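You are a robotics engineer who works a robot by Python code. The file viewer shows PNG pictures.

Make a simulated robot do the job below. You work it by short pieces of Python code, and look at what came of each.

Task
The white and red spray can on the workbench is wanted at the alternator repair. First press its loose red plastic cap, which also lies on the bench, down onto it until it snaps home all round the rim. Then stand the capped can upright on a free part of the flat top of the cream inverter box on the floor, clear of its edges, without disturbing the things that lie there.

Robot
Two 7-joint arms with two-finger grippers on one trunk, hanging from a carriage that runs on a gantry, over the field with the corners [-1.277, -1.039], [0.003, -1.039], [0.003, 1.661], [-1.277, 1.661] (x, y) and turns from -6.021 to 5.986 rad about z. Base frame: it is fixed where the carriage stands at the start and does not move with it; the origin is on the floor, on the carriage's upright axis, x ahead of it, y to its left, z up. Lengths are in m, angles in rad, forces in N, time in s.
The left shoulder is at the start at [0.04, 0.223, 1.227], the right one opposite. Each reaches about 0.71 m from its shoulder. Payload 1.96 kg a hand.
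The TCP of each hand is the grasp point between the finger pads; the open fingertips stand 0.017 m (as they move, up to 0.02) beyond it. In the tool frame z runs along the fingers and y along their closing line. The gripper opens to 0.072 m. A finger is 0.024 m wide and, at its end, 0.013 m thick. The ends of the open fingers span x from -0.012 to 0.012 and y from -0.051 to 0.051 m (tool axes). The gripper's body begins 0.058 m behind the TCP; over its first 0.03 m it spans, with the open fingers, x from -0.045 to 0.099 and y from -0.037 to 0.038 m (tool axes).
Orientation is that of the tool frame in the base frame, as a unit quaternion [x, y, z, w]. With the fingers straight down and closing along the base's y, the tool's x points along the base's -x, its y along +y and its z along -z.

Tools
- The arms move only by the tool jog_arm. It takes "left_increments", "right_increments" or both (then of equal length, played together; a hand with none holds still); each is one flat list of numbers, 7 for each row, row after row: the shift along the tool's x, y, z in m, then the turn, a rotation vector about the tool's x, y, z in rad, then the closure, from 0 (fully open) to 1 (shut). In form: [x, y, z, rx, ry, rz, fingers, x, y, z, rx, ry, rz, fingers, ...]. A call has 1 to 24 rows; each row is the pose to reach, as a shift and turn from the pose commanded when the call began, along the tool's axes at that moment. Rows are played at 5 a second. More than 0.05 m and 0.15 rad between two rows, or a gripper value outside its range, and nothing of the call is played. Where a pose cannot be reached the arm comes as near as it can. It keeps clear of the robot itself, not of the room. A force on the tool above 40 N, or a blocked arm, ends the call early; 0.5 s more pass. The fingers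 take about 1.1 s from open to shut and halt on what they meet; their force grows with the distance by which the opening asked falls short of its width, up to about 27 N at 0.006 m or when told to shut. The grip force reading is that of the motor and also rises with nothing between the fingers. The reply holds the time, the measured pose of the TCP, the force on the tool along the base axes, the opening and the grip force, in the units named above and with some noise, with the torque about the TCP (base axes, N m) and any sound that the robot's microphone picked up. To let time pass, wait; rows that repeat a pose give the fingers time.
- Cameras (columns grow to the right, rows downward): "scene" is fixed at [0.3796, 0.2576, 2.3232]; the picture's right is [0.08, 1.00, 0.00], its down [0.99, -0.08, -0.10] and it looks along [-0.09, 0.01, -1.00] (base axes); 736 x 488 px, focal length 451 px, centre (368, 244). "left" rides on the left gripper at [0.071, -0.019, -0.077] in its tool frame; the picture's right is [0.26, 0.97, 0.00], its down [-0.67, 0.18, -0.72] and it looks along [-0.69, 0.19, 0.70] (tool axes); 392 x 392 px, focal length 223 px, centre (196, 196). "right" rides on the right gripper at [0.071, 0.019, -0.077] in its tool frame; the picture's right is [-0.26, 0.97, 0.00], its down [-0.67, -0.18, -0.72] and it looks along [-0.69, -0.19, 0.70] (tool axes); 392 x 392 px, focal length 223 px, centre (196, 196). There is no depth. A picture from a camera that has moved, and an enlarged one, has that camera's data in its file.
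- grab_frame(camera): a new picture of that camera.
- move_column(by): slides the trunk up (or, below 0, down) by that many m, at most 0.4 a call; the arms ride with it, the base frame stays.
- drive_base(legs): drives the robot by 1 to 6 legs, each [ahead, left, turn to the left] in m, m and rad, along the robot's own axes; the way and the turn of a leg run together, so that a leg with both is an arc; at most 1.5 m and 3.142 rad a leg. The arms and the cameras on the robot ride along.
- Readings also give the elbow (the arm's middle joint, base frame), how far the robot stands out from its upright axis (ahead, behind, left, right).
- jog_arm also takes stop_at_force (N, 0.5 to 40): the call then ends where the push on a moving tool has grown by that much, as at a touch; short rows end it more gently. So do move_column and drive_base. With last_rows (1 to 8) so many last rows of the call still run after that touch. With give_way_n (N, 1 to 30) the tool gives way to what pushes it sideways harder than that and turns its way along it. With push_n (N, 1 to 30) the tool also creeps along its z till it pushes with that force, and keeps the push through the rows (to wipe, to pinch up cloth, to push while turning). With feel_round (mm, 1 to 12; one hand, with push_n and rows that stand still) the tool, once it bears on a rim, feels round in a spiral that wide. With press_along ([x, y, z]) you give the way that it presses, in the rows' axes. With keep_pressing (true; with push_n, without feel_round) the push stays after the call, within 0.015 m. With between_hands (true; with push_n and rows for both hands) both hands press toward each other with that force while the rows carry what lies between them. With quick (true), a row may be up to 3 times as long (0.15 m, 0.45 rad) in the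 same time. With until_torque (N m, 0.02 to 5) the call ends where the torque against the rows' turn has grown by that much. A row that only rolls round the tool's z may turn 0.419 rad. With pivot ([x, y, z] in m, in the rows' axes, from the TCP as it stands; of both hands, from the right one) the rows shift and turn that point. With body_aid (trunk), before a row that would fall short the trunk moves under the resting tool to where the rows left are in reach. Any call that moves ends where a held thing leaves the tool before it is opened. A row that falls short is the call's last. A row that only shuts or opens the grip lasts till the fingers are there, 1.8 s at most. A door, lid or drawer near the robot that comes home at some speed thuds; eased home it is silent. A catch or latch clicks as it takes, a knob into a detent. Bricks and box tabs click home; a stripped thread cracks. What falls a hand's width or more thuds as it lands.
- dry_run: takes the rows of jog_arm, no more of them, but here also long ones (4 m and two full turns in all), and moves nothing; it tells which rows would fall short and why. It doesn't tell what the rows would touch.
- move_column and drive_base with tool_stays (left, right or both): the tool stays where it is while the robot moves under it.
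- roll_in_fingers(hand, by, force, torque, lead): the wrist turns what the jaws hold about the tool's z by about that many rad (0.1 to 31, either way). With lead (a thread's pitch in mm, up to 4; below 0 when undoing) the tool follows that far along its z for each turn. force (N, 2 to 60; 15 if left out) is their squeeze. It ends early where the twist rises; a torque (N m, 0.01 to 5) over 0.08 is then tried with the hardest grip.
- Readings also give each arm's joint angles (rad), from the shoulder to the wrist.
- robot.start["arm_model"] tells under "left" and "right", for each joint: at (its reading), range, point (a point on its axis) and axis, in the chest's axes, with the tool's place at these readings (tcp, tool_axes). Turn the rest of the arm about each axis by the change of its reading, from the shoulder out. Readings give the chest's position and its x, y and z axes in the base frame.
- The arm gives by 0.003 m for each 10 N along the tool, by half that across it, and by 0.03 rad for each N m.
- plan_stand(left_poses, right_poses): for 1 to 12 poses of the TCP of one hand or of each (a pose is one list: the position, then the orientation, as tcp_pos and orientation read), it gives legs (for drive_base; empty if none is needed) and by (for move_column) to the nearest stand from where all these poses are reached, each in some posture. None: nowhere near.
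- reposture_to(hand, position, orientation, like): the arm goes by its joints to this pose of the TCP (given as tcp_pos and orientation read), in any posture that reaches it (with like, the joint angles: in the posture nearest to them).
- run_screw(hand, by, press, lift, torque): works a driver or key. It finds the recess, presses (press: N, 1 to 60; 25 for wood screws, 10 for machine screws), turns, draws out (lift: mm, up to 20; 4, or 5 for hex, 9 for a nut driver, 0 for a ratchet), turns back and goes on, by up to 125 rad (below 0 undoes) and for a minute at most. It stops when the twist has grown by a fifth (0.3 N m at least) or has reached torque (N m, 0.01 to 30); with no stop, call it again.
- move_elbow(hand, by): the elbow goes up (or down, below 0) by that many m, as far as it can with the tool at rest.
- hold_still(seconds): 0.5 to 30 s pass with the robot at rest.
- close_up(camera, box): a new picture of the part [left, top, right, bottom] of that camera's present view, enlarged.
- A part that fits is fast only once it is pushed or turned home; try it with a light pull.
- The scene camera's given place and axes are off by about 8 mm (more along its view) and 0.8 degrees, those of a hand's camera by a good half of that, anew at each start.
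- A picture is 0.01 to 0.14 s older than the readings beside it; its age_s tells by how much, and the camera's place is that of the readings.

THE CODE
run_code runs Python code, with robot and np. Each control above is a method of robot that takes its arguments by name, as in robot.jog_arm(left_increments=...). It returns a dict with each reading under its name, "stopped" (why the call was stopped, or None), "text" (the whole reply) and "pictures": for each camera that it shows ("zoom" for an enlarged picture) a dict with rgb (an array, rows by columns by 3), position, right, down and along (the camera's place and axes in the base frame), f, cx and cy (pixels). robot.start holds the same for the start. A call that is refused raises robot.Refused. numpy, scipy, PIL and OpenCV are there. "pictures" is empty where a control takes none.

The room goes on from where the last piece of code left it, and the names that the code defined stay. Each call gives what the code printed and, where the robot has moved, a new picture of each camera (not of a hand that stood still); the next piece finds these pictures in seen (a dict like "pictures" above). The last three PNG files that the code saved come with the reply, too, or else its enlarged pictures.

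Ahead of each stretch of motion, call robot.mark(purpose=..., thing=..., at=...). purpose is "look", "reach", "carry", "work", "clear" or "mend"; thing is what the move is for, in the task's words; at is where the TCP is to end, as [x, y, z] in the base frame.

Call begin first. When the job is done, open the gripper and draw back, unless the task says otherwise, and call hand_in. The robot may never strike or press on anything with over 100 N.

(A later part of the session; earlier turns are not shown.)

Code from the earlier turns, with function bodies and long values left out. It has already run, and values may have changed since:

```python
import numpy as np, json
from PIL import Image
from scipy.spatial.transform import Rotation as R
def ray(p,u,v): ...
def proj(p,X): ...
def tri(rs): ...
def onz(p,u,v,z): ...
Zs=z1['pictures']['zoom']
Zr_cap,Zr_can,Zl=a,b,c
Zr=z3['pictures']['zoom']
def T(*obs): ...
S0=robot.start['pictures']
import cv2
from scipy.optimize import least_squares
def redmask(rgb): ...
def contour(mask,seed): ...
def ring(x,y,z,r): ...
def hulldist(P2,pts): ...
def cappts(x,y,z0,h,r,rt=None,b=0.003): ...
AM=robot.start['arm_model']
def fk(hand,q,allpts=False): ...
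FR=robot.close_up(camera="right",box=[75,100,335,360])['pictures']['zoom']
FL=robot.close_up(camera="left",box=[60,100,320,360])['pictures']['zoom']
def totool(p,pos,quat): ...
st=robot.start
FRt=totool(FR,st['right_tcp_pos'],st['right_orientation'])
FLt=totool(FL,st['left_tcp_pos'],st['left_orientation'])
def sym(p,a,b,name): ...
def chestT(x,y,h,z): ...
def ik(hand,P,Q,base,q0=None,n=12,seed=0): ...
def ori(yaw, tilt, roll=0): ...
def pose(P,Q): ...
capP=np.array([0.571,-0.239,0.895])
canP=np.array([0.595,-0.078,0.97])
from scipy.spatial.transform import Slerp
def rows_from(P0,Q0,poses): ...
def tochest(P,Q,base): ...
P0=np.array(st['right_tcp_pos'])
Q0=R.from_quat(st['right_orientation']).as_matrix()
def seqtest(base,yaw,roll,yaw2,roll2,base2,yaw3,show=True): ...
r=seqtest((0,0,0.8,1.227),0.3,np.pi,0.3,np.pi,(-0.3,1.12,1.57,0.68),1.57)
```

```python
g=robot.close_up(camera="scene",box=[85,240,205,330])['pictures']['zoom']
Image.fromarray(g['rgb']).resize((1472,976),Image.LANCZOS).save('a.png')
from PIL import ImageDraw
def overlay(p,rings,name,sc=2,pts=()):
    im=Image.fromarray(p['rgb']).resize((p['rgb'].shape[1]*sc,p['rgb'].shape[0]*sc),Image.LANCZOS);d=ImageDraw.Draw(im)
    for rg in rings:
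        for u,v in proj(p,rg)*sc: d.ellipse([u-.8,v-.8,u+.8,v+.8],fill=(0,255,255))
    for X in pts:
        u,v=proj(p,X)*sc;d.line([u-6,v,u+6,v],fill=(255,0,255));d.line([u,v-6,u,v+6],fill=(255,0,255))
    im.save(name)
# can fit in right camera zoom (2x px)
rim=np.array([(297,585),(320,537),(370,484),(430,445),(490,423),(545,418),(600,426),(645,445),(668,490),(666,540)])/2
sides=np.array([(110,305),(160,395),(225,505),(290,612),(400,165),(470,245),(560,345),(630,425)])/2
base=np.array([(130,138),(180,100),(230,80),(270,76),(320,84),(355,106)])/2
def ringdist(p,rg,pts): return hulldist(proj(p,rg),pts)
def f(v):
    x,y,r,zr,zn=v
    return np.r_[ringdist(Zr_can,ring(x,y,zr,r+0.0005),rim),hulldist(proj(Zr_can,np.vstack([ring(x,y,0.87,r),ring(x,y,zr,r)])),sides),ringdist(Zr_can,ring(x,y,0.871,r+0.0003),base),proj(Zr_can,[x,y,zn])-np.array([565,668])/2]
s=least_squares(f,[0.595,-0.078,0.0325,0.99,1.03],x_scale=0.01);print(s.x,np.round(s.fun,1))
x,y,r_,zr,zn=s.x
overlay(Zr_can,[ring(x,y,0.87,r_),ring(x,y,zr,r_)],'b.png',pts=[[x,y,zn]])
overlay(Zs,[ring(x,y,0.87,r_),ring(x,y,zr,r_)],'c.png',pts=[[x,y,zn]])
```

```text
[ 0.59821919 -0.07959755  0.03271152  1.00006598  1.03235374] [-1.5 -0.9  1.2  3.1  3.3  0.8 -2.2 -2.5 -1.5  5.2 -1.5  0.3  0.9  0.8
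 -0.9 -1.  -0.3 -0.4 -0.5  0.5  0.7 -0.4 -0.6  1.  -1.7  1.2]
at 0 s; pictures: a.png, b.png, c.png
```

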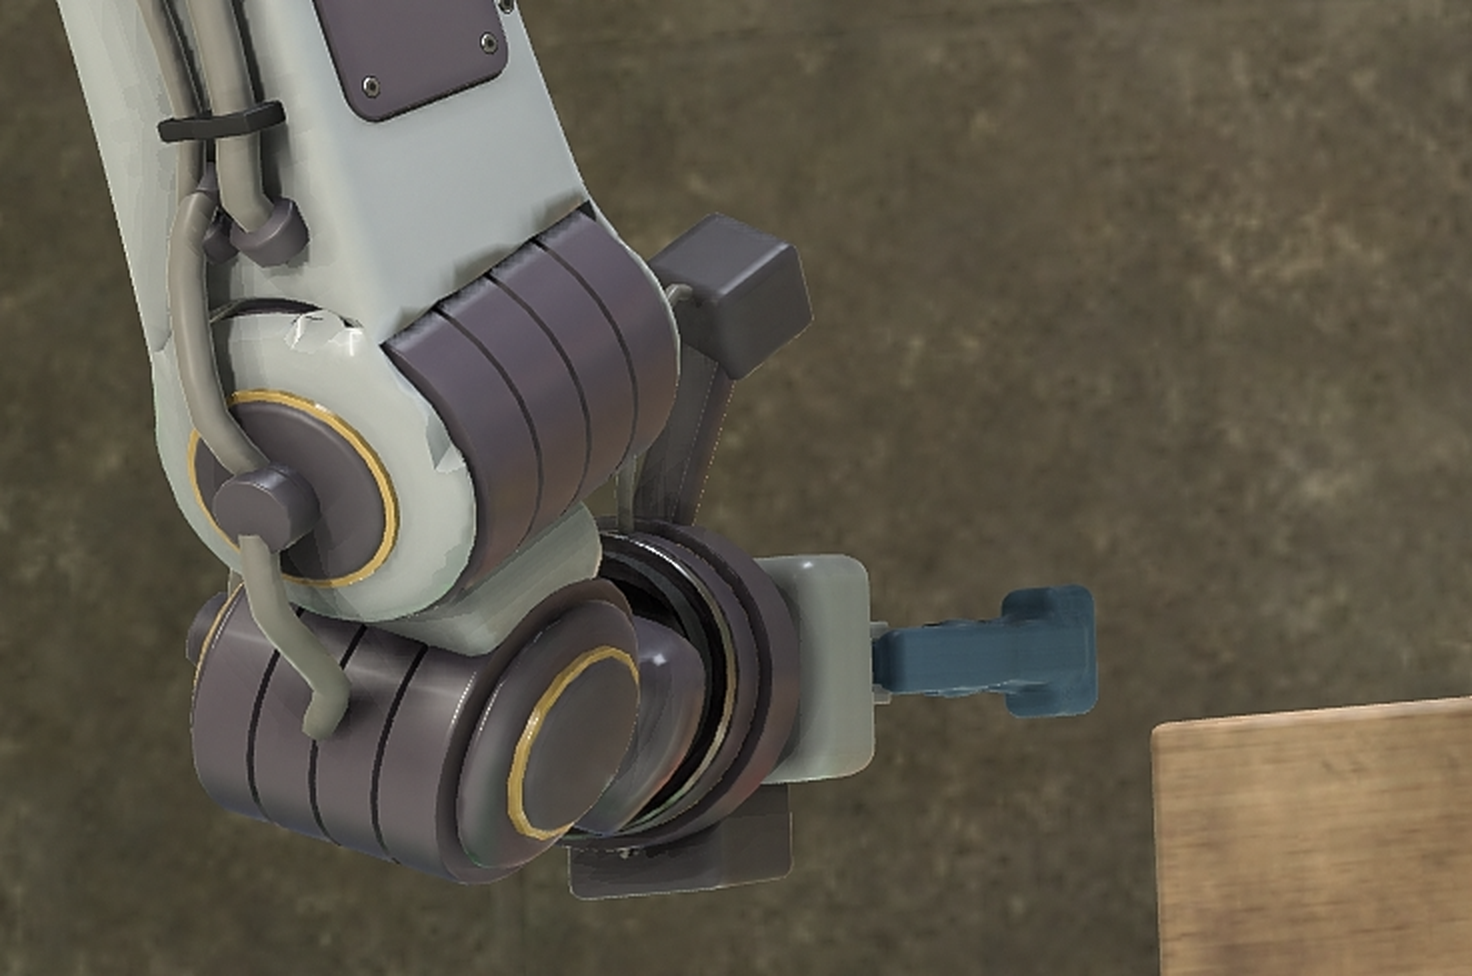

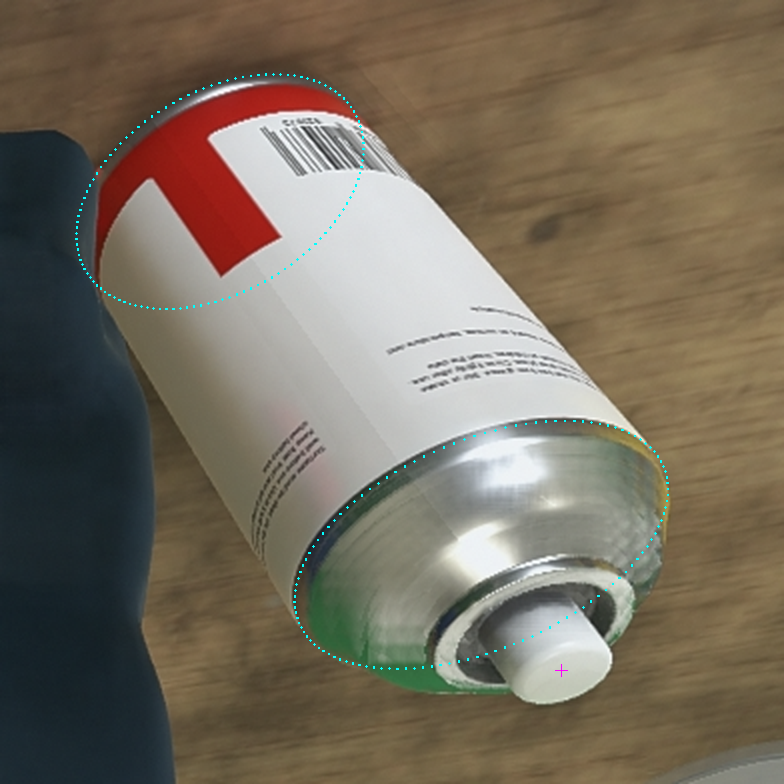

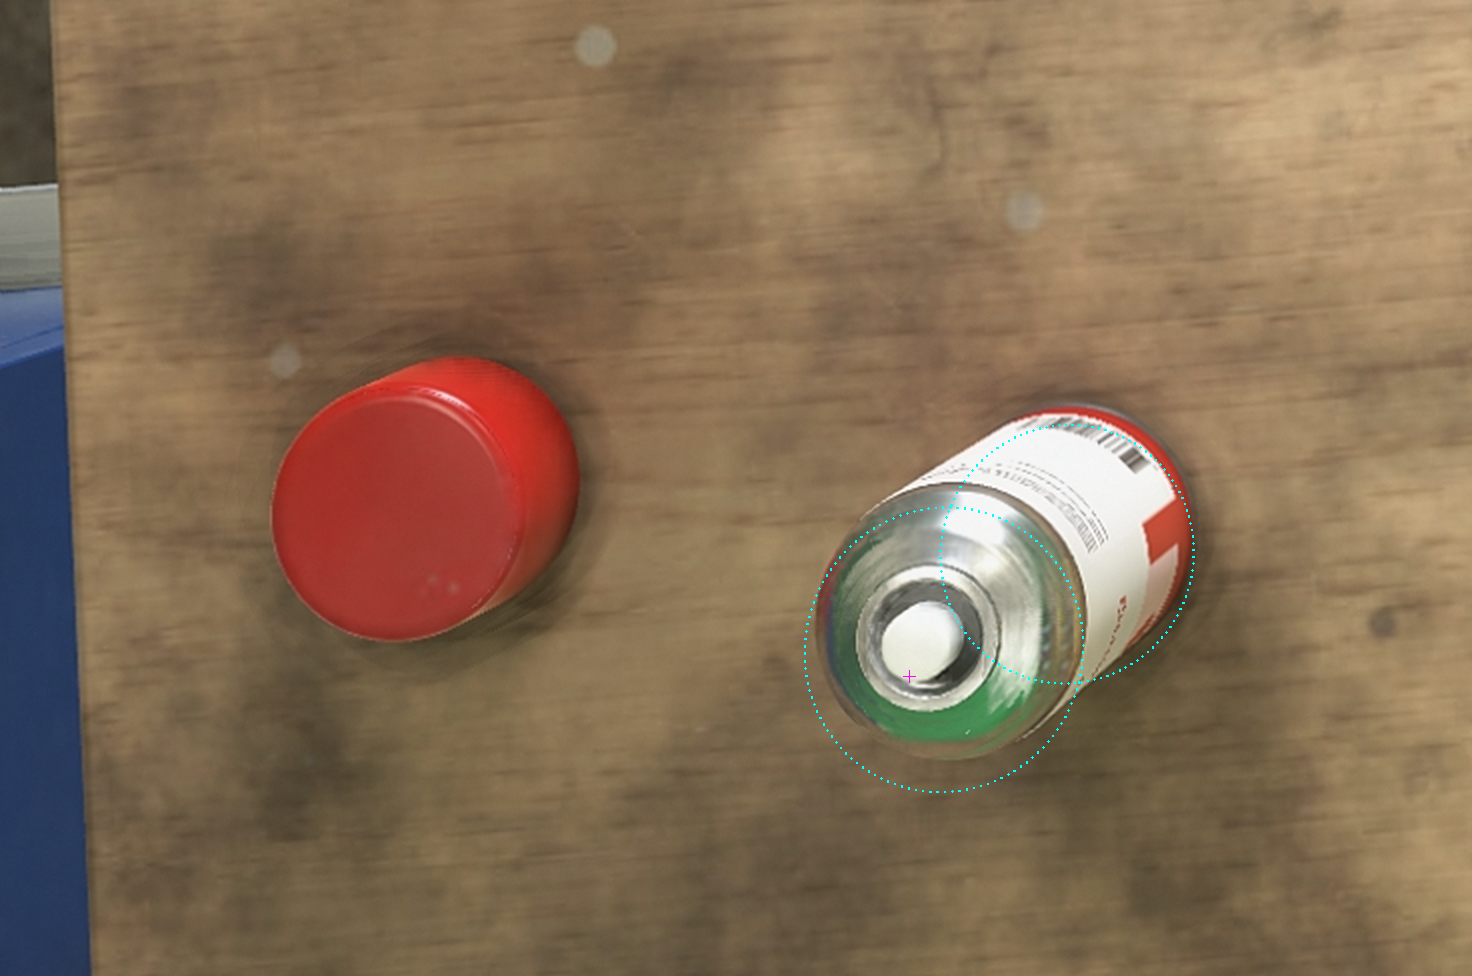

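```python
for base,yaw in (((0,-0.15,0.7,1.227),0.7),((0,-0.15,0.7,1.227),0.5),((-0.02,-0.15,0.7,1.227),0.6),((0,-0.12,0.7,1.227),0.6)):
    r=seqtest(base,yaw,0,yaw,0,(-0.3,1.14,1.57,0.68),1.57-0.7+yaw)
def follow(base,base2,yaw,yaw3):
    Qd=ori(yaw,0);Qs=ori(yaw,1.22);Qp=ori(yaw3,1.22);tg=np.array([-0.13,1.59,0.215])
    W=[(capP+[0,0,0.12],Qd,base),(capP+[0,0,0.015],Qd,base),(capP+[0,0,0.19],Qd,base),(canP+[0,0,0.115],Qd,base),(canP+[0,0,0.06],Qd,base),(canP+[0,0,0.11],Qd,base),
       (canP-0.07*Qs[:,2],Qs,base),(canP,Qs,base),(canP+[0,0,0.06],Qs,base),(tg+[0,0,0.1],Qp,base2),(tg,Qp,base2),(tg-0.08*Qp[:,2],Qp,base2)]
    q=st['right_joint angles']
    for P,Q,b in W:
        e,q=ik('right',P,Q,b,q0=q,n=1)[0];pts=fk('right',q,True)[2];Rb,tb=chestT(*b)
        print(round(e,4),np.round(q,2),'elbow',np.round(Rb@pts[3]+tb,2))
follow((0,-0.15,0.7,1.227),(-0.3,1.14,1.57,0.68),0.6,1.47)
```

```text
every row is in reach
every row is in reach
every row is in reach
every row is in reach
0.0 [ 2.45  0.54 -0.22  1.64  0.32 -0.65 -0.63] elbow [ 0.39 -0.3   1.38]
0.0 [ 2.09  0.61 -0.11  1.51  0.22 -0.48 -0.6 ] elbow [ 0.42 -0.28  1.31]
0.0 [ 2.63  0.46 -0.28  1.64  0.35 -0.83 -0.64] elbow [ 0.36 -0.3   1.41]
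0.0 [ 2.25  0.23  0.03  1.16  0.34 -1.05 -0.36] elbow [ 0.38 -0.2   1.36]
0.0 [ 2.13  0.26  0.06  1.17  0.32 -0.93 -0.35] elbow [ 0.39 -0.2   1.34]
0.0 [ 2.24  0.23  0.03  1.16  0.34 -1.04 -0.36] elbow [ 0.38 -0.2   1.36]
0.0001 [ 1.96  0.82 -0.02  2.1  -1.05  0.97 -1.51] elbow [ 0.43 -0.33  1.27]
0.0 [ 1.85  0.79  0.23  1.8  -0.6   0.88 -1.14] elbow [ 0.43 -0.31  1.25]
0.0 [ 2.13  0.89  0.21  1.96 -0.37  0.85 -1.1 ] elbow [ 0.42 -0.35  1.29]
0.0 [ 1.39  0.27  0.4   1.64 -0.51  1.39 -0.91] elbow [-0.02  1.43  0.61]
0.0 [ 1.02  0.16  0.45  1.09 -0.42  1.22 -0.78] elbow [-0.05  1.39  0.52]
0.0 [ 1.15  0.08  0.23  1.5  -0.52  1.57 -0.71] elbow [-0.06  1.41  0.55]
at 0 s; pictures: scene
```

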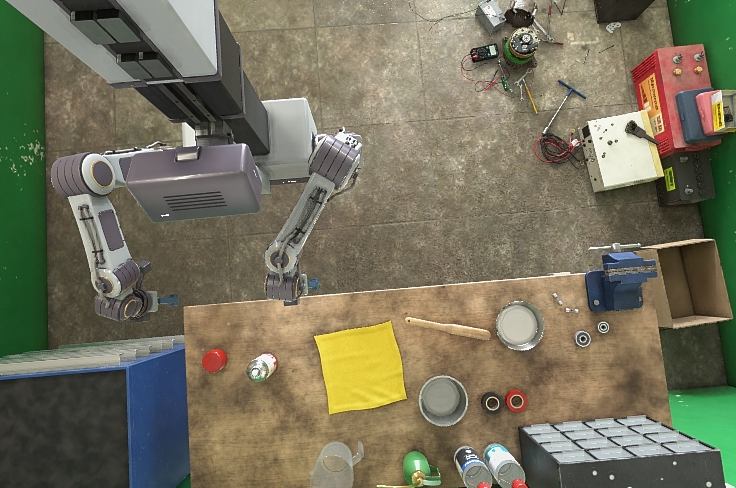

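```python
# cabinet top height, for the elbow's clearance
for z in (0.8,0.9,1.0,1.1): print(z,np.round(onz(S0['scene'],128,400,z),3),np.round(onz(S0['right'],165,252,z),3))
def show(r,keys=('stopped','t','right_tcp_pos','right_orientation','right_ft_force','right_wrist_torque','right_grip_width','right_finger_force','right_joint angles','right_elbow','robot x, y, heading','chest position')):
    print(r['text'])
def leg(cur,goal):
    w=goal[2]-cur[2];d=R.from_euler('z',-cur[2]).apply([goal[0]-cur[0],goal[1]-cur[1],0])
    k=1 if abs(w)<1e-6 else (w/2)/np.sin(w/2)
    v=k*R.from_euler('z',-w/2).apply(d);return [float(v[0]),float(v[1]),float(w)]
L=leg(st['robot x, y, heading'],(-0.003,-0.14,0.7));print(L)
robot.mark(purpose="reach",thing="red plastic cap",at=[0.571,-0.239,0.91])
r=robot.drive_base(legs=[L]);show(r);last=r
```

```text
0.8 [ 0.682 -0.558  0.8  ] [ 1.044 -0.595  0.8  ]
0.9 [ 0.662 -0.504  0.9  ] [ 0.885 -0.524  0.9  ]
1.0 [ 0.642 -0.451  1.   ] [ 0.726 -0.453  1.   ]
1.1 [ 0.623 -0.397  1.1  ] [ 0.567 -0.382  1.1  ]
[-0.05277563436047315, -0.13303134190513122, 0.696]
t: 2.4
left_tcp_pos: [0.2181, 0.1516, 1.2247]
left_orientation: [-0.342, 0.94, 0.0, -0.001]
left_ft_force: [-0.3, -0.3, -0.3]
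left_wrist_torque: [0.02, 0.0, 0.03]
left_grip_width: 0.0721
left_finger_force: 0.2
left_joint angles: [2.864, 0.005, 0.6, 1.71, 0.417, -1.171, 0.194]
left_elbow: [-0.0389, 0.1051, 1.4733]
right_tcp_pos: [0.4558, -0.1177, 1.1927]
right_orientation: [-0.343, 0.939, 0.0, 0.0]
right_ft_force: [-0.2, -0.5, 0.7]
right_wrist_torque: [0.03, -0.01, -0.04]
right_grip_width: 0.0717
right_finger_force: 0.1
right_joint angles: [2.932, 0.215, 0.061, 1.855, 0.454, -1.04, -0.382]
right_elbow: [0.265, -0.2739, 1.4712]
trunk travel left (down, up): [-0.55, 0.29]
robot x, y, heading: [-0.0093, -0.1401, 0.697]
stands out: [0.414, 0.094, 0.284, 0.332]
chest position: [-0.0064, -0.14, 1.2279]
chest axes: [[0.7657, 0.6432, -0.0001], [-0.6432, 0.7657, 0.0], [0.0001, 0.0001, 1.0]]
at 2 s; pictures: scene, right, left
```

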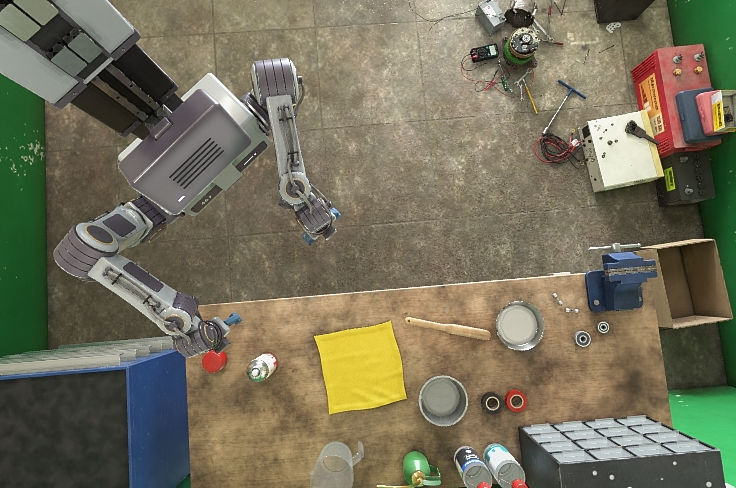

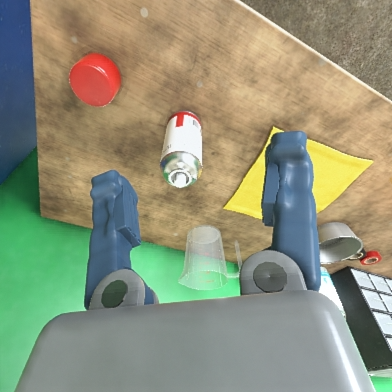

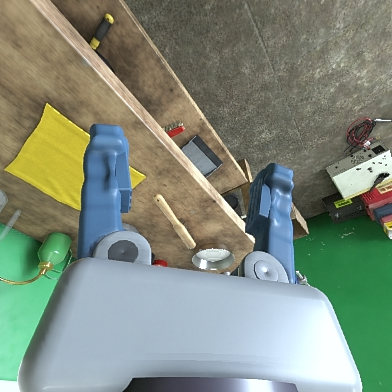

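```python
def zoom(cam,X,half):
    p=robot.grab_frame(camera=cam)['pictures'][cam]
    u,v=proj(p,X);H,W=p['rgb'].shape[:2];hw=half*W/H
    u=float(np.clip(u,hw,W-hw));v=float(np.clip(v,half,H-half))
    return robot.close_up(camera=cam,box=[int(u-hw),int(v-half),int(u+hw),int(v+half)])['pictures']['zoom']
def save(p,name,sc=2,gam=1):
    im=np.clip((p['rgb']/255.)**gam*255,0,255).astype(np.uint8)
    Image.fromarray(im).resize((im.shape[1]*sc,im.shape[0]*sc),Image.LANCZOS).save(name)
V1=dict(full=seen['right'],cap=zoom('right',[0.571,-0.239,0.893],36),can=zoom('right',[0.596,-0.079,0.96],50),P=np.array(last['right_tcp_pos']),q=last['right_orientation'])
V1L=dict(full=seen['left'],box=robot.close_up(camera='left',box=[312,130,392,210])['pictures']['zoom'])
V0=dict(full=S0['right'],cap=Zr_cap,can=Zr_can,P=P0,q=st['right_orientation'])
# commanded pose, tracked
cmdP=np.array(last['right_tcp_pos']);cmdQ=ori(0.6985,0)
def path(way,g0,g1=None,step=0.035,astep=0.11,nmin=2,ease=True):
    # way: list of (P,Q) from the commanded pose on; smooth timing
    Ps=[cmdP]+[np.array(w[0]) for w in way];Qs=[cmdQ]+[w[1] for w in way]
    ln=[max(np.linalg.norm(Ps[i+1]-Ps[i])/step,np.linalg.norm(R.from_matrix(Qs[i].T@Qs[i+1]).as_rotvec())/astep,1e-6) for i in range(len(way))]
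    s=np.r_[0,np.cumsum(ln)];n=max(nmin,int(np.ceil(s[-1]*(1.25 if ease else 1))))
    u=np.arange(1,n+1)/n
    if ease:u=0.55*u+0.45*(3*u**2-2*u**3)
    sl=Slerp(s,R.from_matrix(np.array(Qs)));g1=g0 if g1 is None else g1
    return [(np.array([np.interp(t*s[-1],s,[p[k] for p in Ps]) for k in range(3)]),sl(min(t*s[-1],s[-1])).as_matrix(),g0+(g1-g0)*t) for t in u]
def play(ps,**kw):
    global cmdP,cmdQ,last
    r=robot.jog_arm(right_increments=rows_from(cmdP,cmdQ,ps),**kw);last=r
    if r['stopped'] or 'push_n' in kw:
        cmdP=np.array(r['right_tcp_pos']);cmdQ=R.from_quat(r['right_orientation']).as_matrix()
    else: cmdP,cmdQ=ps[-1][0],ps[-1][1]
    print('\n'.join(l for l in r['text'].split('\n') if not l.startswith(('left_','chest a','stands','trunk'))));return r
Qd=ori(0.6,0)
robot.mark(purpose="reach",thing="red plastic cap",at=[0.571,-0.239,0.91])
r=play(path([([0.571,-0.239,0.975],Qd)],0))
V2=dict(full=r['pictures'].get('right') or robot.grab_frame(camera='right')['pictures']['right'],P=np.array(r['right_tcp_pos']),q=r['right_orientation'])
V2['cap']=zoom('right',[0.571,-0.239,0.893],70)
save(V1['cap'],'a.png');save(V1['can'],'b.png');save(V2['cap'],'c.png')
```

```text
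t: 5.0
right_tcp_pos: [0.5701, -0.2371, 0.9742]
right_orientation: [-0.297, 0.955, -0.002, 0.0]
right_ft_force: [0.6, 1.1, -0.7]
right_wrist_torque: [0.01, 0.01, 0.03]
right_grip_width: 0.0717
right_finger_force: 0.0
right_joint angles: [2.323, 0.576, -0.216, 1.588, 0.255, -0.59, -0.628]
right_elbow: [0.3978, -0.2872, 1.351]
right joints allow a turn about the tool's z of: [4.189, -3.316]
robot x, y, heading: [-0.0093, -0.1403, 0.698]
chest position: [-0.0063, -0.1401, 1.2279]
at 5 s; pictures: scene, right, a.png, b.png, c.png
```

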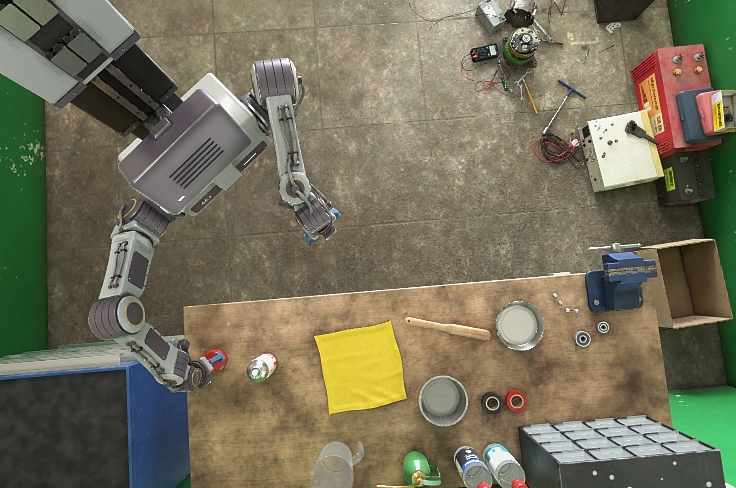

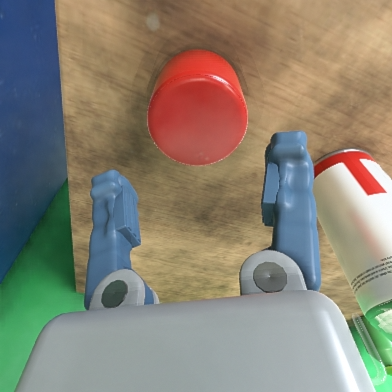

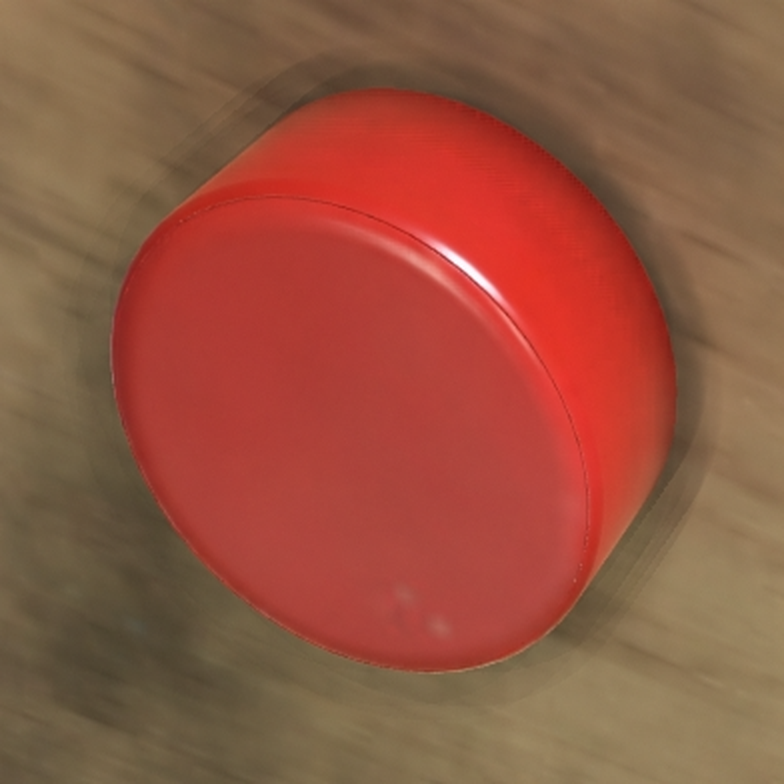

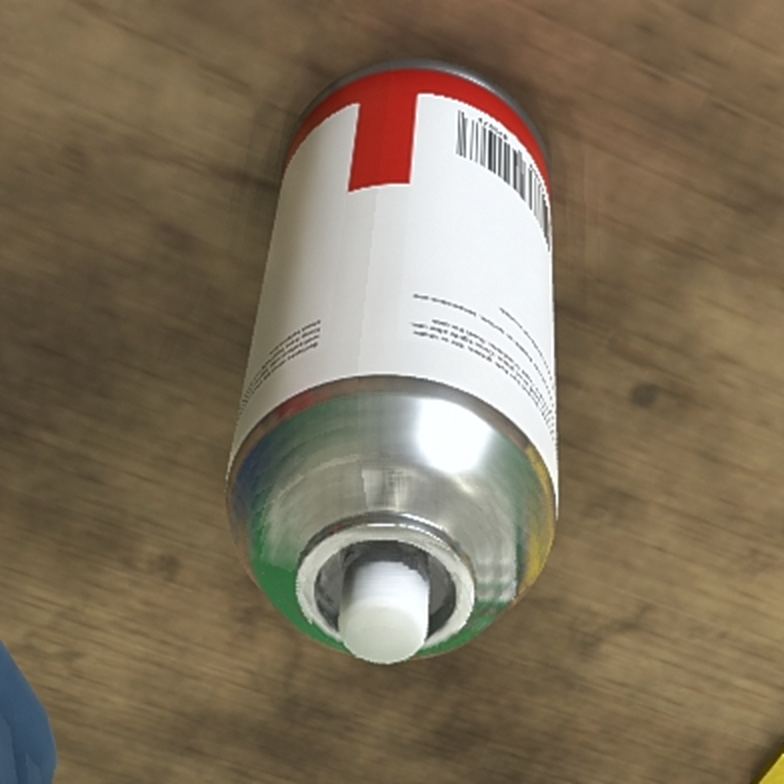

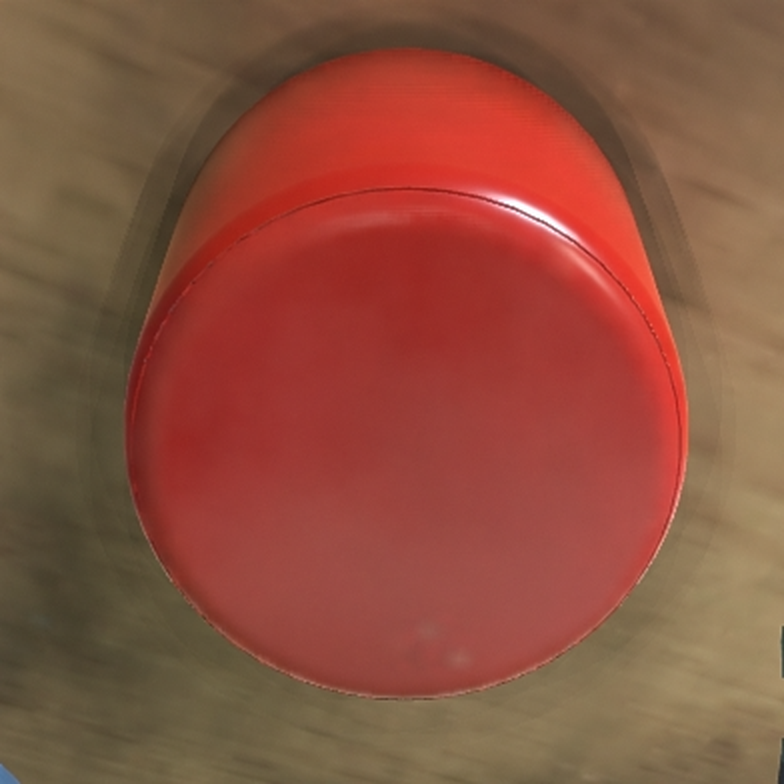

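```python
V2['z1']=robot.close_up(camera='right',box=[60,0,260,200])['pictures']['zoom']
V2['z2']=robot.close_up(camera='right',box=[200,0,392,192])['pictures']['zoom']
V2['can']=robot.close_up(camera='right',box=[192,140,392,340])['pictures']['zoom']
V0['z']=Zr
res=0.0006;gx=np.arange(0.38,0.80,res);gy=np.arange(-0.31,0.05,res)
GX,GY=np.meshgrid(gx,gy,indexing='ij')
def rect(p,z=0.87):
    uv=proj(p,np.stack([GX,GY,np.full_like(GX,z)],-1)).astype(np.float32)-0.5
    im=cv2.remap(p['rgb'],uv[...,0],uv[...,1],cv2.INTER_CUBIC).astype(np.float32)
    H,W=p['rgb'].shape[:2]
    ok=(uv[...,0]>1)&(uv[...,0]<W-2)&(uv[...,1]>1)&(uv[...,1]<H-2)
    r_,g_,b_=[cv2.GaussianBlur(im[...,k],(0,0),1.5) for k in range(3)]
    ok&=(r_>b_*1.15)&(r_<g_*1.55)&(r_>g_*1.03)&(b_>0.45*g_)
    gr=np.log(im.mean(2).clip(5,255));gr=cv2.GaussianBlur(gr,(0,0),1.3)-cv2.GaussianBlur(gr,(0,0),10)
    return gr,ok
ref,okr=rect(Zs)
def matches(p,hw=26,sr=20,thr=0.75):
    im,ok=rect(p);out=[]
    for i in range(hw+sr,len(gx)-hw-sr,24):
        for j in range(hw+sr,len(gy)-hw-sr,24):
            if not okr[i-hw-6:i+hw+6,j-hw-6:j+hw+6].all():continue
            c=cv2.matchTemplate(im[i-hw-sr:i+hw+sr,j-hw-sr:j+hw+sr],ref[i-hw:i+hw,j-hw:j+hw],cv2.TM_CCOEFF_NORMED)
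            a,b=np.unravel_index(c.argmax(),c.shape)
            if c[a,b]<thr or min(a,b)==0 or max(a,b)==2*sr:continue
            if not ok[i+a-sr-hw:i+a-sr+hw,j+b-sr-hw:j+b-sr+hw].all():continue
            da=0.5*(c[a-1,b]-c[a+1,b])/(c[a-1,b]-2*c[a,b]+c[a+1,b]);db=0.5*(c[a,b-1]-c[a,b+1])/(c[a,b-1]-2*c[a,b]+c[a,b+1])
            X=np.array([gx[i],gy[j],0.87])-[res/2,res/2,0];Y=X+[(a-sr+da)*res,(b-sr+db)*res,0]
            out.append(np.r_[proj(Zs,X),proj(p,Y),(Y-X)[:2]])
    return np.array(out).reshape(-1,6)
views=[V0,V1,V2];M=[]
for vi,V in enumerate(views):
    for k,p in V.items():
        if isinstance(p,dict):
            m=matches(p);print(vi,k,len(m),np.round(m[:,4:].mean(0),4) if len(m) else '',np.round(m[:,4:].std(0),4) if len(m) else '',np.round(p['position'],4))
            if len(m):M.append((vi,k,m))
```

```text
0 full 89 [ 0.0043 -0.0022] [0.0009 0.0015] [ 0.2971 -0.2614  1.2692]
0 cap 3 [ 0.0009 -0.0055] [0.007  0.0018] [ 0.2971 -0.2614  1.2692]
0 can 0   [ 0.2971 -0.2614  1.2692]
0 z 80 [ 0.0045 -0.0021] [0.0009 0.0014] [ 0.2971 -0.2614  1.2692]
1 full 112 [ 0.0021 -0.0002] [0.0008 0.0012] [ 0.3899 -0.1481  1.2687]
1 cap 0   [ 0.3899 -0.1481  1.2687]
1 can 3 [0.0035 0.0005] [0.0003 0.0009] [ 0.3899 -0.1481  1.2687]
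2 full 30 [0.0043 0.0011] [0.0024 0.0016] [ 0.5015 -0.2626  1.0515]
2 cap 0   [ 0.5015 -0.2626  1.0515]
2 z1 7 [ 0.0058 -0.0014] [0.0005 0.0012] [ 0.5015 -0.2626  1.0515]
2 z2 12 [0.0014 0.0024] [0.0004 0.0008] [ 0.5015 -0.2626  1.0515]
2 can 7 [0.0062 0.0016] [0.0005 0.0004] [ 0.5015 -0.2626  1.0515]
at 5 s; pictures: 037_zoom.png, 038_zoom.png, 039_zoom.png
```

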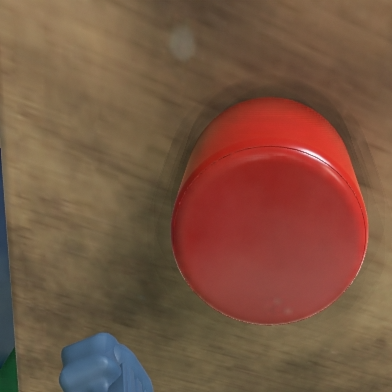

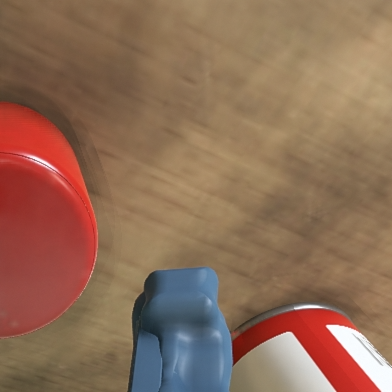

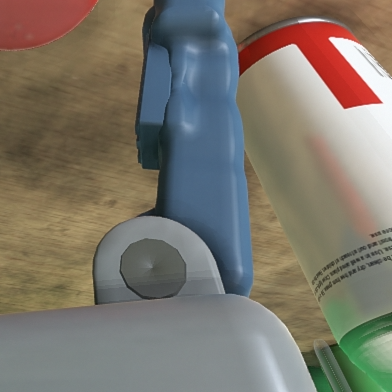

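```python
def corr(p,dt,dr,Q=np.eye(3),dp=np.zeros(6)):
    o=dict(p);Rm=R.from_rotvec(dp[3:]).as_matrix()@R.from_rotvec(Q@dr).as_matrix()
    o['position']=p['position']+Q@dt+dp[:3]
    A=np.array([p['right'],p['down'],p['along']]).T;U,_,Vt=np.linalg.svd(A);A=Rm@U@Vt
    o['right'],o['down'],o['along']=A.T;return o
def onzv(p,uv,z):
    d=p['along']+np.outer((uv[:,0]-p['cx'])/p['f'],p['right'])+np.outer((uv[:,1]-p['cy'])/p['f'],p['down'])
    return p['position']+d*((z-p['position'][2])/d[:,2])[:,None]
for V in views:V['Q']=R.from_quat(V['q']).as_matrix()
def sub(c,n=40):return c[np.linspace(0,len(c)-1,n).astype(int)]
capc=[sub(contour(redmask(V['cap']['rgb']),(200,200))) for V in views];capcs=sub(contour(redmask(Zs['rgb']),(200,250)))
noz=[np.array([564,671])/2,np.array([384,627])/2]
cansides=[sides,np.array([(284,175),(262,290),(240,410),(229,480),(551,200),(554,330),(557,440),(558,500)])/2,None]
canbase=[base if False else np.array([(130,138),(180,100),(230,80),(270,76),(320,84),(355,106)])/2,np.array([(320,93),(365,68),(415,58),(470,68),(520,100),(546,145)])/2]
canrim=[rim[:8],np.array([(232,470),(262,420),(320,384),(380,374),(440,382),(500,412),(545,462)])/2]
fp=[((172,874),(879,797)),((226,573),(853,461))]
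def unpack(v):return dict(dt=v[0:3],dr=v[3:6],st=v[6:9],sr=v[9:12],zb=v[12],cap=v[13:17],can=v[17:22],tip=v[22:25],dp=v[25:].reshape(-1,6))
def F(v):
    u=unpack(v);out=[u['dt']/0.003,u['dr']/0.006,u['st']/0.007,u['sr']/0.01,(u['dp'][:,:3]/0.0005).ravel(),(u['dp'][:,3:]/0.0012).ravel()]
    sc=corr(Zs,u['st'],u['sr']);C=lambda vi,k:corr(views[vi][k],u['dt'],u['dr'],views[vi]['Q'],u['dp'][vi]);zb=u['zb']
    for vi,k,m in M:
        if len(m)<5:continue
        out.append(((onzv(sc,m[:,:2],zb)-onzv(C(vi,k),m[:,2:4],zb))[:,:2]/0.0008).ravel())
    x,y,h,r_=u['cap'];cp=cappts(x,y,zb,h,r_)
    for vi in range(3):out.append(hulldist(proj(C(vi,'cap'),cp),capc[vi])/2)
    out.append(hulldist(proj(sc,cp),capcs)/2)
    x,y,r_,hr,hn=u['can']
    for vi in range(2):
        p=C(vi,'can');out+=[(proj(p,[x,y,zb+hn])-noz[vi])/2,hulldist(proj(p,np.vstack([ring(x,y,zb,r_),ring(x,y,zb+hr,r_)])),cansides[vi])/2,ringdist(p,ring(x,y,zb+0.001,r_),canbase[vi])/2,ringdist(p,ring(x,y,zb+hr,r_),canrim[vi])/3]
    out.append((proj(sc,[x,y,zb+hn])-[460,323])/1.5)
    ft=corr(FRt,u['dt'],u['dr']);Mi=np.array([1,-1,1.])
    for a,b in fp:
        o1,d1=ray(ft,a[0]/3,a[1]/3);o2,d2=ray(ft,b[0]/3,b[1]/3);n=np.cross(d1*Mi,d2);out.append([(o2-o1*Mi)@n/np.linalg.norm(n)/0.0004])
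    t=u['tip'];out+=[(t-[0.0115,0.0503,0.0125])/[0.001,0.0007,0.002],(proj(ft,t)-np.array([1042,150])/3)/2,(proj(ft,t*Mi)-np.array([76,355])/3)/2]
    return np.concatenate(out)
v0=np.r_[np.zeros(12),0.87,0.571,-0.239,0.046,0.032,0.596,-0.079,0.0325,0.13,0.162,0.0115,0.0503,0.0125,np.zeros(18)]
s=least_squares(F,v0,x_scale=0.003,loss='soft_l1');U=unpack(s.x)
sd=unpack(np.sqrt(np.diag(np.linalg.inv(s.jac.T@s.jac))))
for k in U:print(k,np.round(U[k],4),'+-',np.round(sd[k],4) if k!='dp' else '')
print(np.std(s.fun),np.round(s.fun[-9:],1))
ft=corr(FRt,U['dt'],U['dr'])
sym(ft,(172,874),(879,797),'R hinge');sym(ft,(226,573),(853,461),'R pad near back corner');sym(ft,(297,655),(855,567),'R pad far back corner');sym(ft,(165,316),(905,149),'R tip');sym(ft,(220,385),(873,250),'R pad front')
```

```text
dt [0.0012 0.0011 0.0014] +- [0.0018 0.0008 0.0025]
dr [ 0.0035  0.0018 -0.0022] +- [0.0016 0.0017 0.0036]
st [-0.0017 -0.0041  0.0041] +- [0.0041 0.0044 0.0041]
sr [ 0.0009 -0.0002 -0.0001] +- [0.003  0.0026 0.0036]
zb 0.8752 +- 0.0028
cap [ 0.5654 -0.239   0.0447  0.032 ] +- [0.0019 0.0011 0.0004 0.0001]
can [ 0.5901 -0.081   0.032   0.1275  0.16  ] +- [0.0019 0.0012 0.0002 0.0008 0.0009]
tip [0.0129 0.052  0.0122] +- [0.0018 0.0015 0.0018]
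dp [[ 0.0002  0.0011  0.0001  0.0014 -0.0002  0.    ]
 [-0.0001 -0.0007  0.0001 -0.0008 -0.0005  0.0006]
 [-0.0001 -0.     -0.0003 -0.0004  0.0001 -0.0003]] +- 
0.30209137203511344 [ 0.3  1.5  1.4  2.4 -0.1 -0.7 -0.1  0.4  0.6]
R hinge [ 0.0097  0.0243 -0.047 ] [0.0001 0.0001]
R pad near back corner [ 0.0076  0.0284 -0.0183] [0.0003 0.0003]
R pad far back corner [-0.0066  0.0279 -0.0186] [0.0002 0.0002]
R tip [0.015  0.0402 0.0139] [0.0001 0.0001]
R pad front [0.0079 0.0358 0.0086] [0. 0.]
at 5 s; pictures: none, as the robot has not moved
```

```python
off=np.array(last['right_tcp_pos'])-cmdP;print(off)
capC=np.array([0.5656,-0.2390,0.9185])
robot.mark(purpose="reach",thing="red plastic cap",at=capC.tolist())
r=play(path([(capC-off*0.8+[0,0,0.025],Qd),(capC-off*0.8,Qd)],0,step=0.018))
def view(r,**boxes):
    V=dict(full=robot.grab_frame(camera='right')['pictures']['right'],P=np.array(r['right_tcp_pos']),q=r['right_orientation']);V['Q']=R.from_quat(V['q']).as_matrix()
    for k,b in boxes.items():V[k]=robot.close_up(camera='right',box=b)['pictures']['zoom']
    return V
V3=view(r,cap=[80,60,320,300])
p=corr(V3['cap'],U['dt'],U['dr'],V3['Q']);x,y,h,r_=U['cap']
overlay(p,[ring(x,y,U['zb'],r_),ring(x,y,U['zb']+h-0.002,r_-0.0005)],'a.png',sc=3,pts=[V3['P']])
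```

```text
[-0.0009  0.0019 -0.0008]
t: 6.4
right_tcp_pos: [0.5672, -0.2399, 0.92]
right_orientation: [-0.297, 0.955, -0.002, 0.0]
right_ft_force: [-0.3, 0.4, 0.1]
right_wrist_torque: [0.0, 0.01, 0.03]
right_grip_width: 0.0717
right_finger_force: 0.1
right_joint angles: [2.136, 0.614, -0.155, 1.525, 0.202, -0.494, -0.611]
right_elbow: [0.4137, -0.2803, 1.314]
right joints allow a turn about the tool's z of: [4.189, -3.316]
robot x, y, heading: [-0.0093, -0.1403, 0.698]
chest position: [-0.0063, -0.1401, 1.2279]
at 6 s; pictures: scene, right, a.png
```

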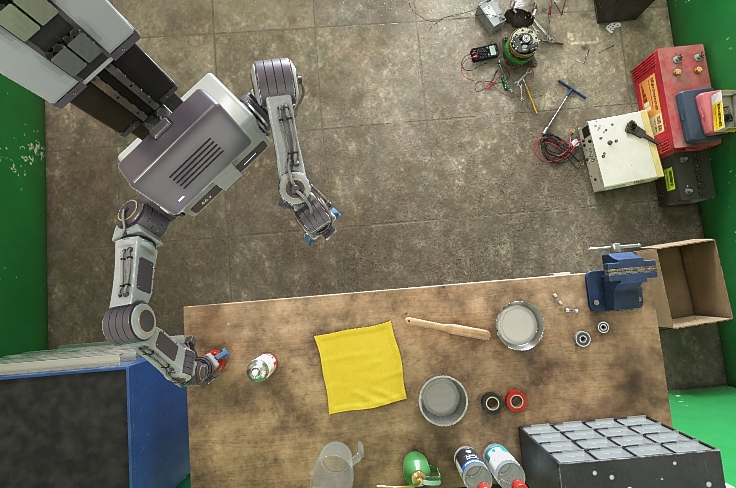

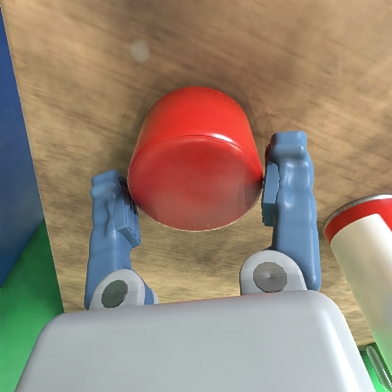

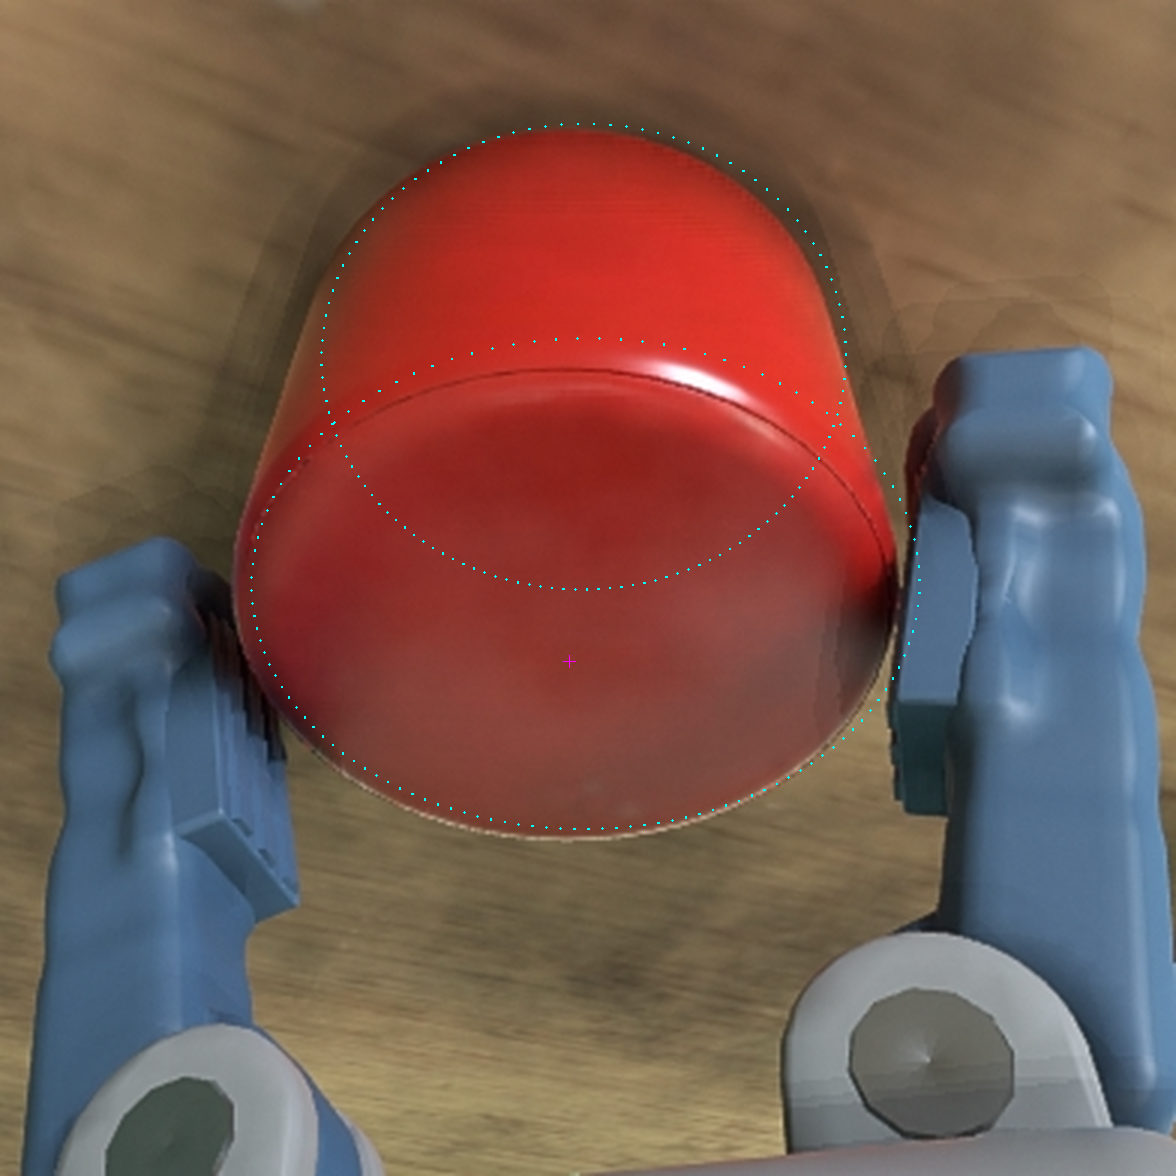

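```python
V3['z1']=robot.close_up(camera='right',box=[192,0,392,200])['pictures']['zoom']
V3['z2']=robot.close_up(camera='right',box=[0,0,200,200])['pictures']['zoom']
for k in ('full','z1','z2'):
    m=matches(V3[k],hw=20,thr=0.7);p=corr(V3[k],U['dt'],U['dr'],V3['Q'])
    if len(m):
        e=(onzv(p,m[:,2:4],U['zb'])-onzv(corr(Zs,U['st'],U['sr']),m[:,:2],U['zb']))[:,:2];print(k,len(m),np.round(np.median(e,0),4),np.round(e.std(0),4))
def capfit(p,c,x0,free=True,h=0.0447,r_=0.032,b=0.003):
    def pts(v):
        Rm=R.from_rotvec([v[3],v[4],0]).as_matrix() if free else np.eye(3)
        return cappts(0,0,-h,h,r_,b=b)@Rm.T+v[:3]
    s=least_squares(lambda v:hulldist(proj(p,pts(v)),c),np.r_[x0,0,0] if free else np.array(x0),x_scale=0.01,loss='soft_l1')
    return s.x,np.std(s.fun)
def redmask2(rgb):
    f=rgb.astype(float);return (f[...,0]>1.6*f[...,1])&(f[...,0]>1.5*f[...,2])&(f[...,0]>50)
c=contour(redmask(V3['cap']['rgb']),(190,170));p=corr(V3['cap'],U['dt'],U['dr'],V3['Q'])
man=np.array([(580,128),(480,150),(400,197),(330,275),(290,375),(255,475),(234,575),(247,650),(290,725),(380,797),(480,832),(570,841),(680,826),(790,775),(860,705),(894,620),(896,560),(875,470),(845,365),(815,275),(760,200),(680,148)])/3
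for free in(False,True):
    v,e=capfit(p,man,[0.565,-0.239,0.92],free);print(np.round(v,4),e,'tool',np.round(V3['Q'].T@(v[:3]-V3['P']),4))
for vi,V in enumerate(views):
    v,e=capfit(corr(V['cap'],U['dt'],U['dr'],V['Q']),capc[vi],[0.565,-0.239,0.92],True);print(vi,np.round(v,4),e)
v,e=capfit(p,man,[0.565,-0.239,0.92],True)
Rm=R.from_rotvec([v[3],v[4],0]).as_matrix()
overlay(p,[ring(0,0,-0.0447,0.032)@Rm.T+v[:3],ring(0,0,-0.001,0.031)@Rm.T+v[:3]],'a.png',sc=3)
print(V3['cap']['position'],V3['P']+V3['Q']@np.array([0.071,0.019,-0.077]))
```

```text
full 9 [-0.0003  0.0007] [0.0002 0.0004]
z1 5 [-0.0002  0.0005] [0.0001 0.0004]
[ 0.5667 -0.2403  0.9198] 1.153551934366674 tool [ 0.0007 -0.0001  0.0002]
[ 0.5666 -0.2409  0.9197  0.0234 -0.0014] 0.9408738632647523 tool [ 0.001  -0.0004  0.0003]
0 [ 0.5664 -0.2407  0.9184  0.0094  0.0159] 0.4879644703575655
1 [ 0.5659 -0.2383  0.9196  0.0058  0.0207] 0.5963196310117759
2 [ 0.5662 -0.2389  0.9198  0.0032  0.0199] 0.82115881515314
[ 0.4982 -0.2647  0.9949] [ 0.49785568 -0.26422381  0.99701115]
at 6 s; pictures: a.png
```

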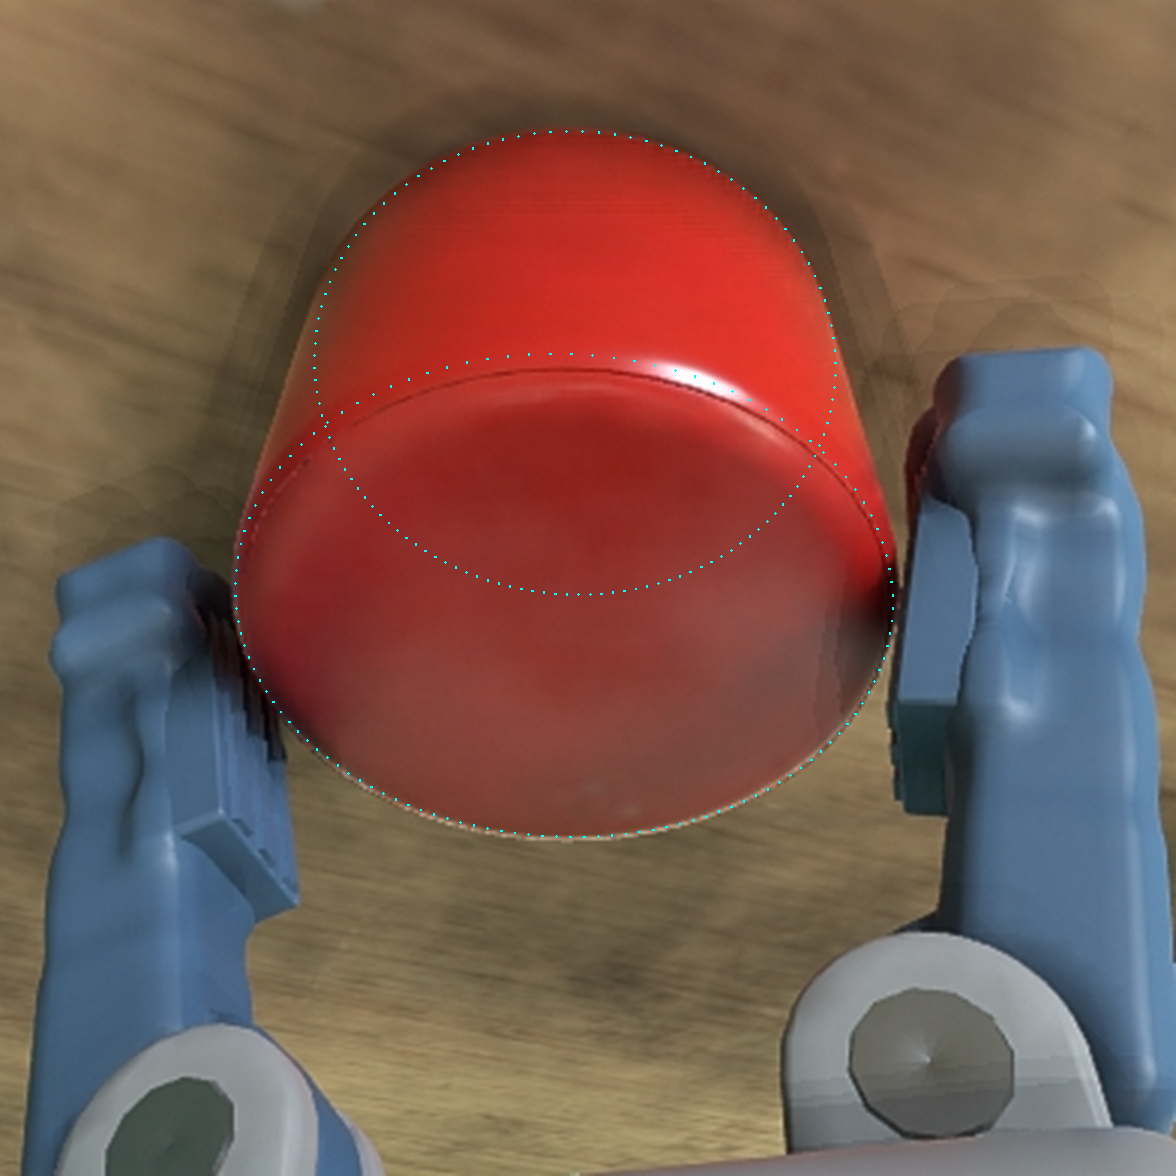

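```python
robot.mark(purpose="reach",thing="red plastic cap",at=capC.tolist())
r=play([(cmdP,cmdQ,1.0)])
V4=view(r,cap=[80,60,320,300])
save(V4['cap'],'a.png',3)
```

```text
t: 7.5
right_tcp_pos: [0.5669, -0.2399, 0.9198]
right_orientation: [-0.297, 0.955, -0.002, 0.0]
right_ft_force: [-0.1, -0.1, -0.8]
right_mean force: [-0.22, 0.01, -0.1]
right_wrist_torque: [-0.01, 0.0, -0.01]
right_grip_width: 0.0692
right_finger_force: 25.8
right_joint angles: [2.136, 0.614, -0.155, 1.527, 0.201, -0.492, -0.611]
right_elbow: [0.4143, -0.2797, 1.3177]
right joints allow a turn about the tool's z of: [4.189, -3.316]
robot x, y, heading: [-0.0093, -0.1403, 0.698]
chest position: [-0.0063, -0.1401, 1.2279]
at 8 s; pictures: scene, a.png
```

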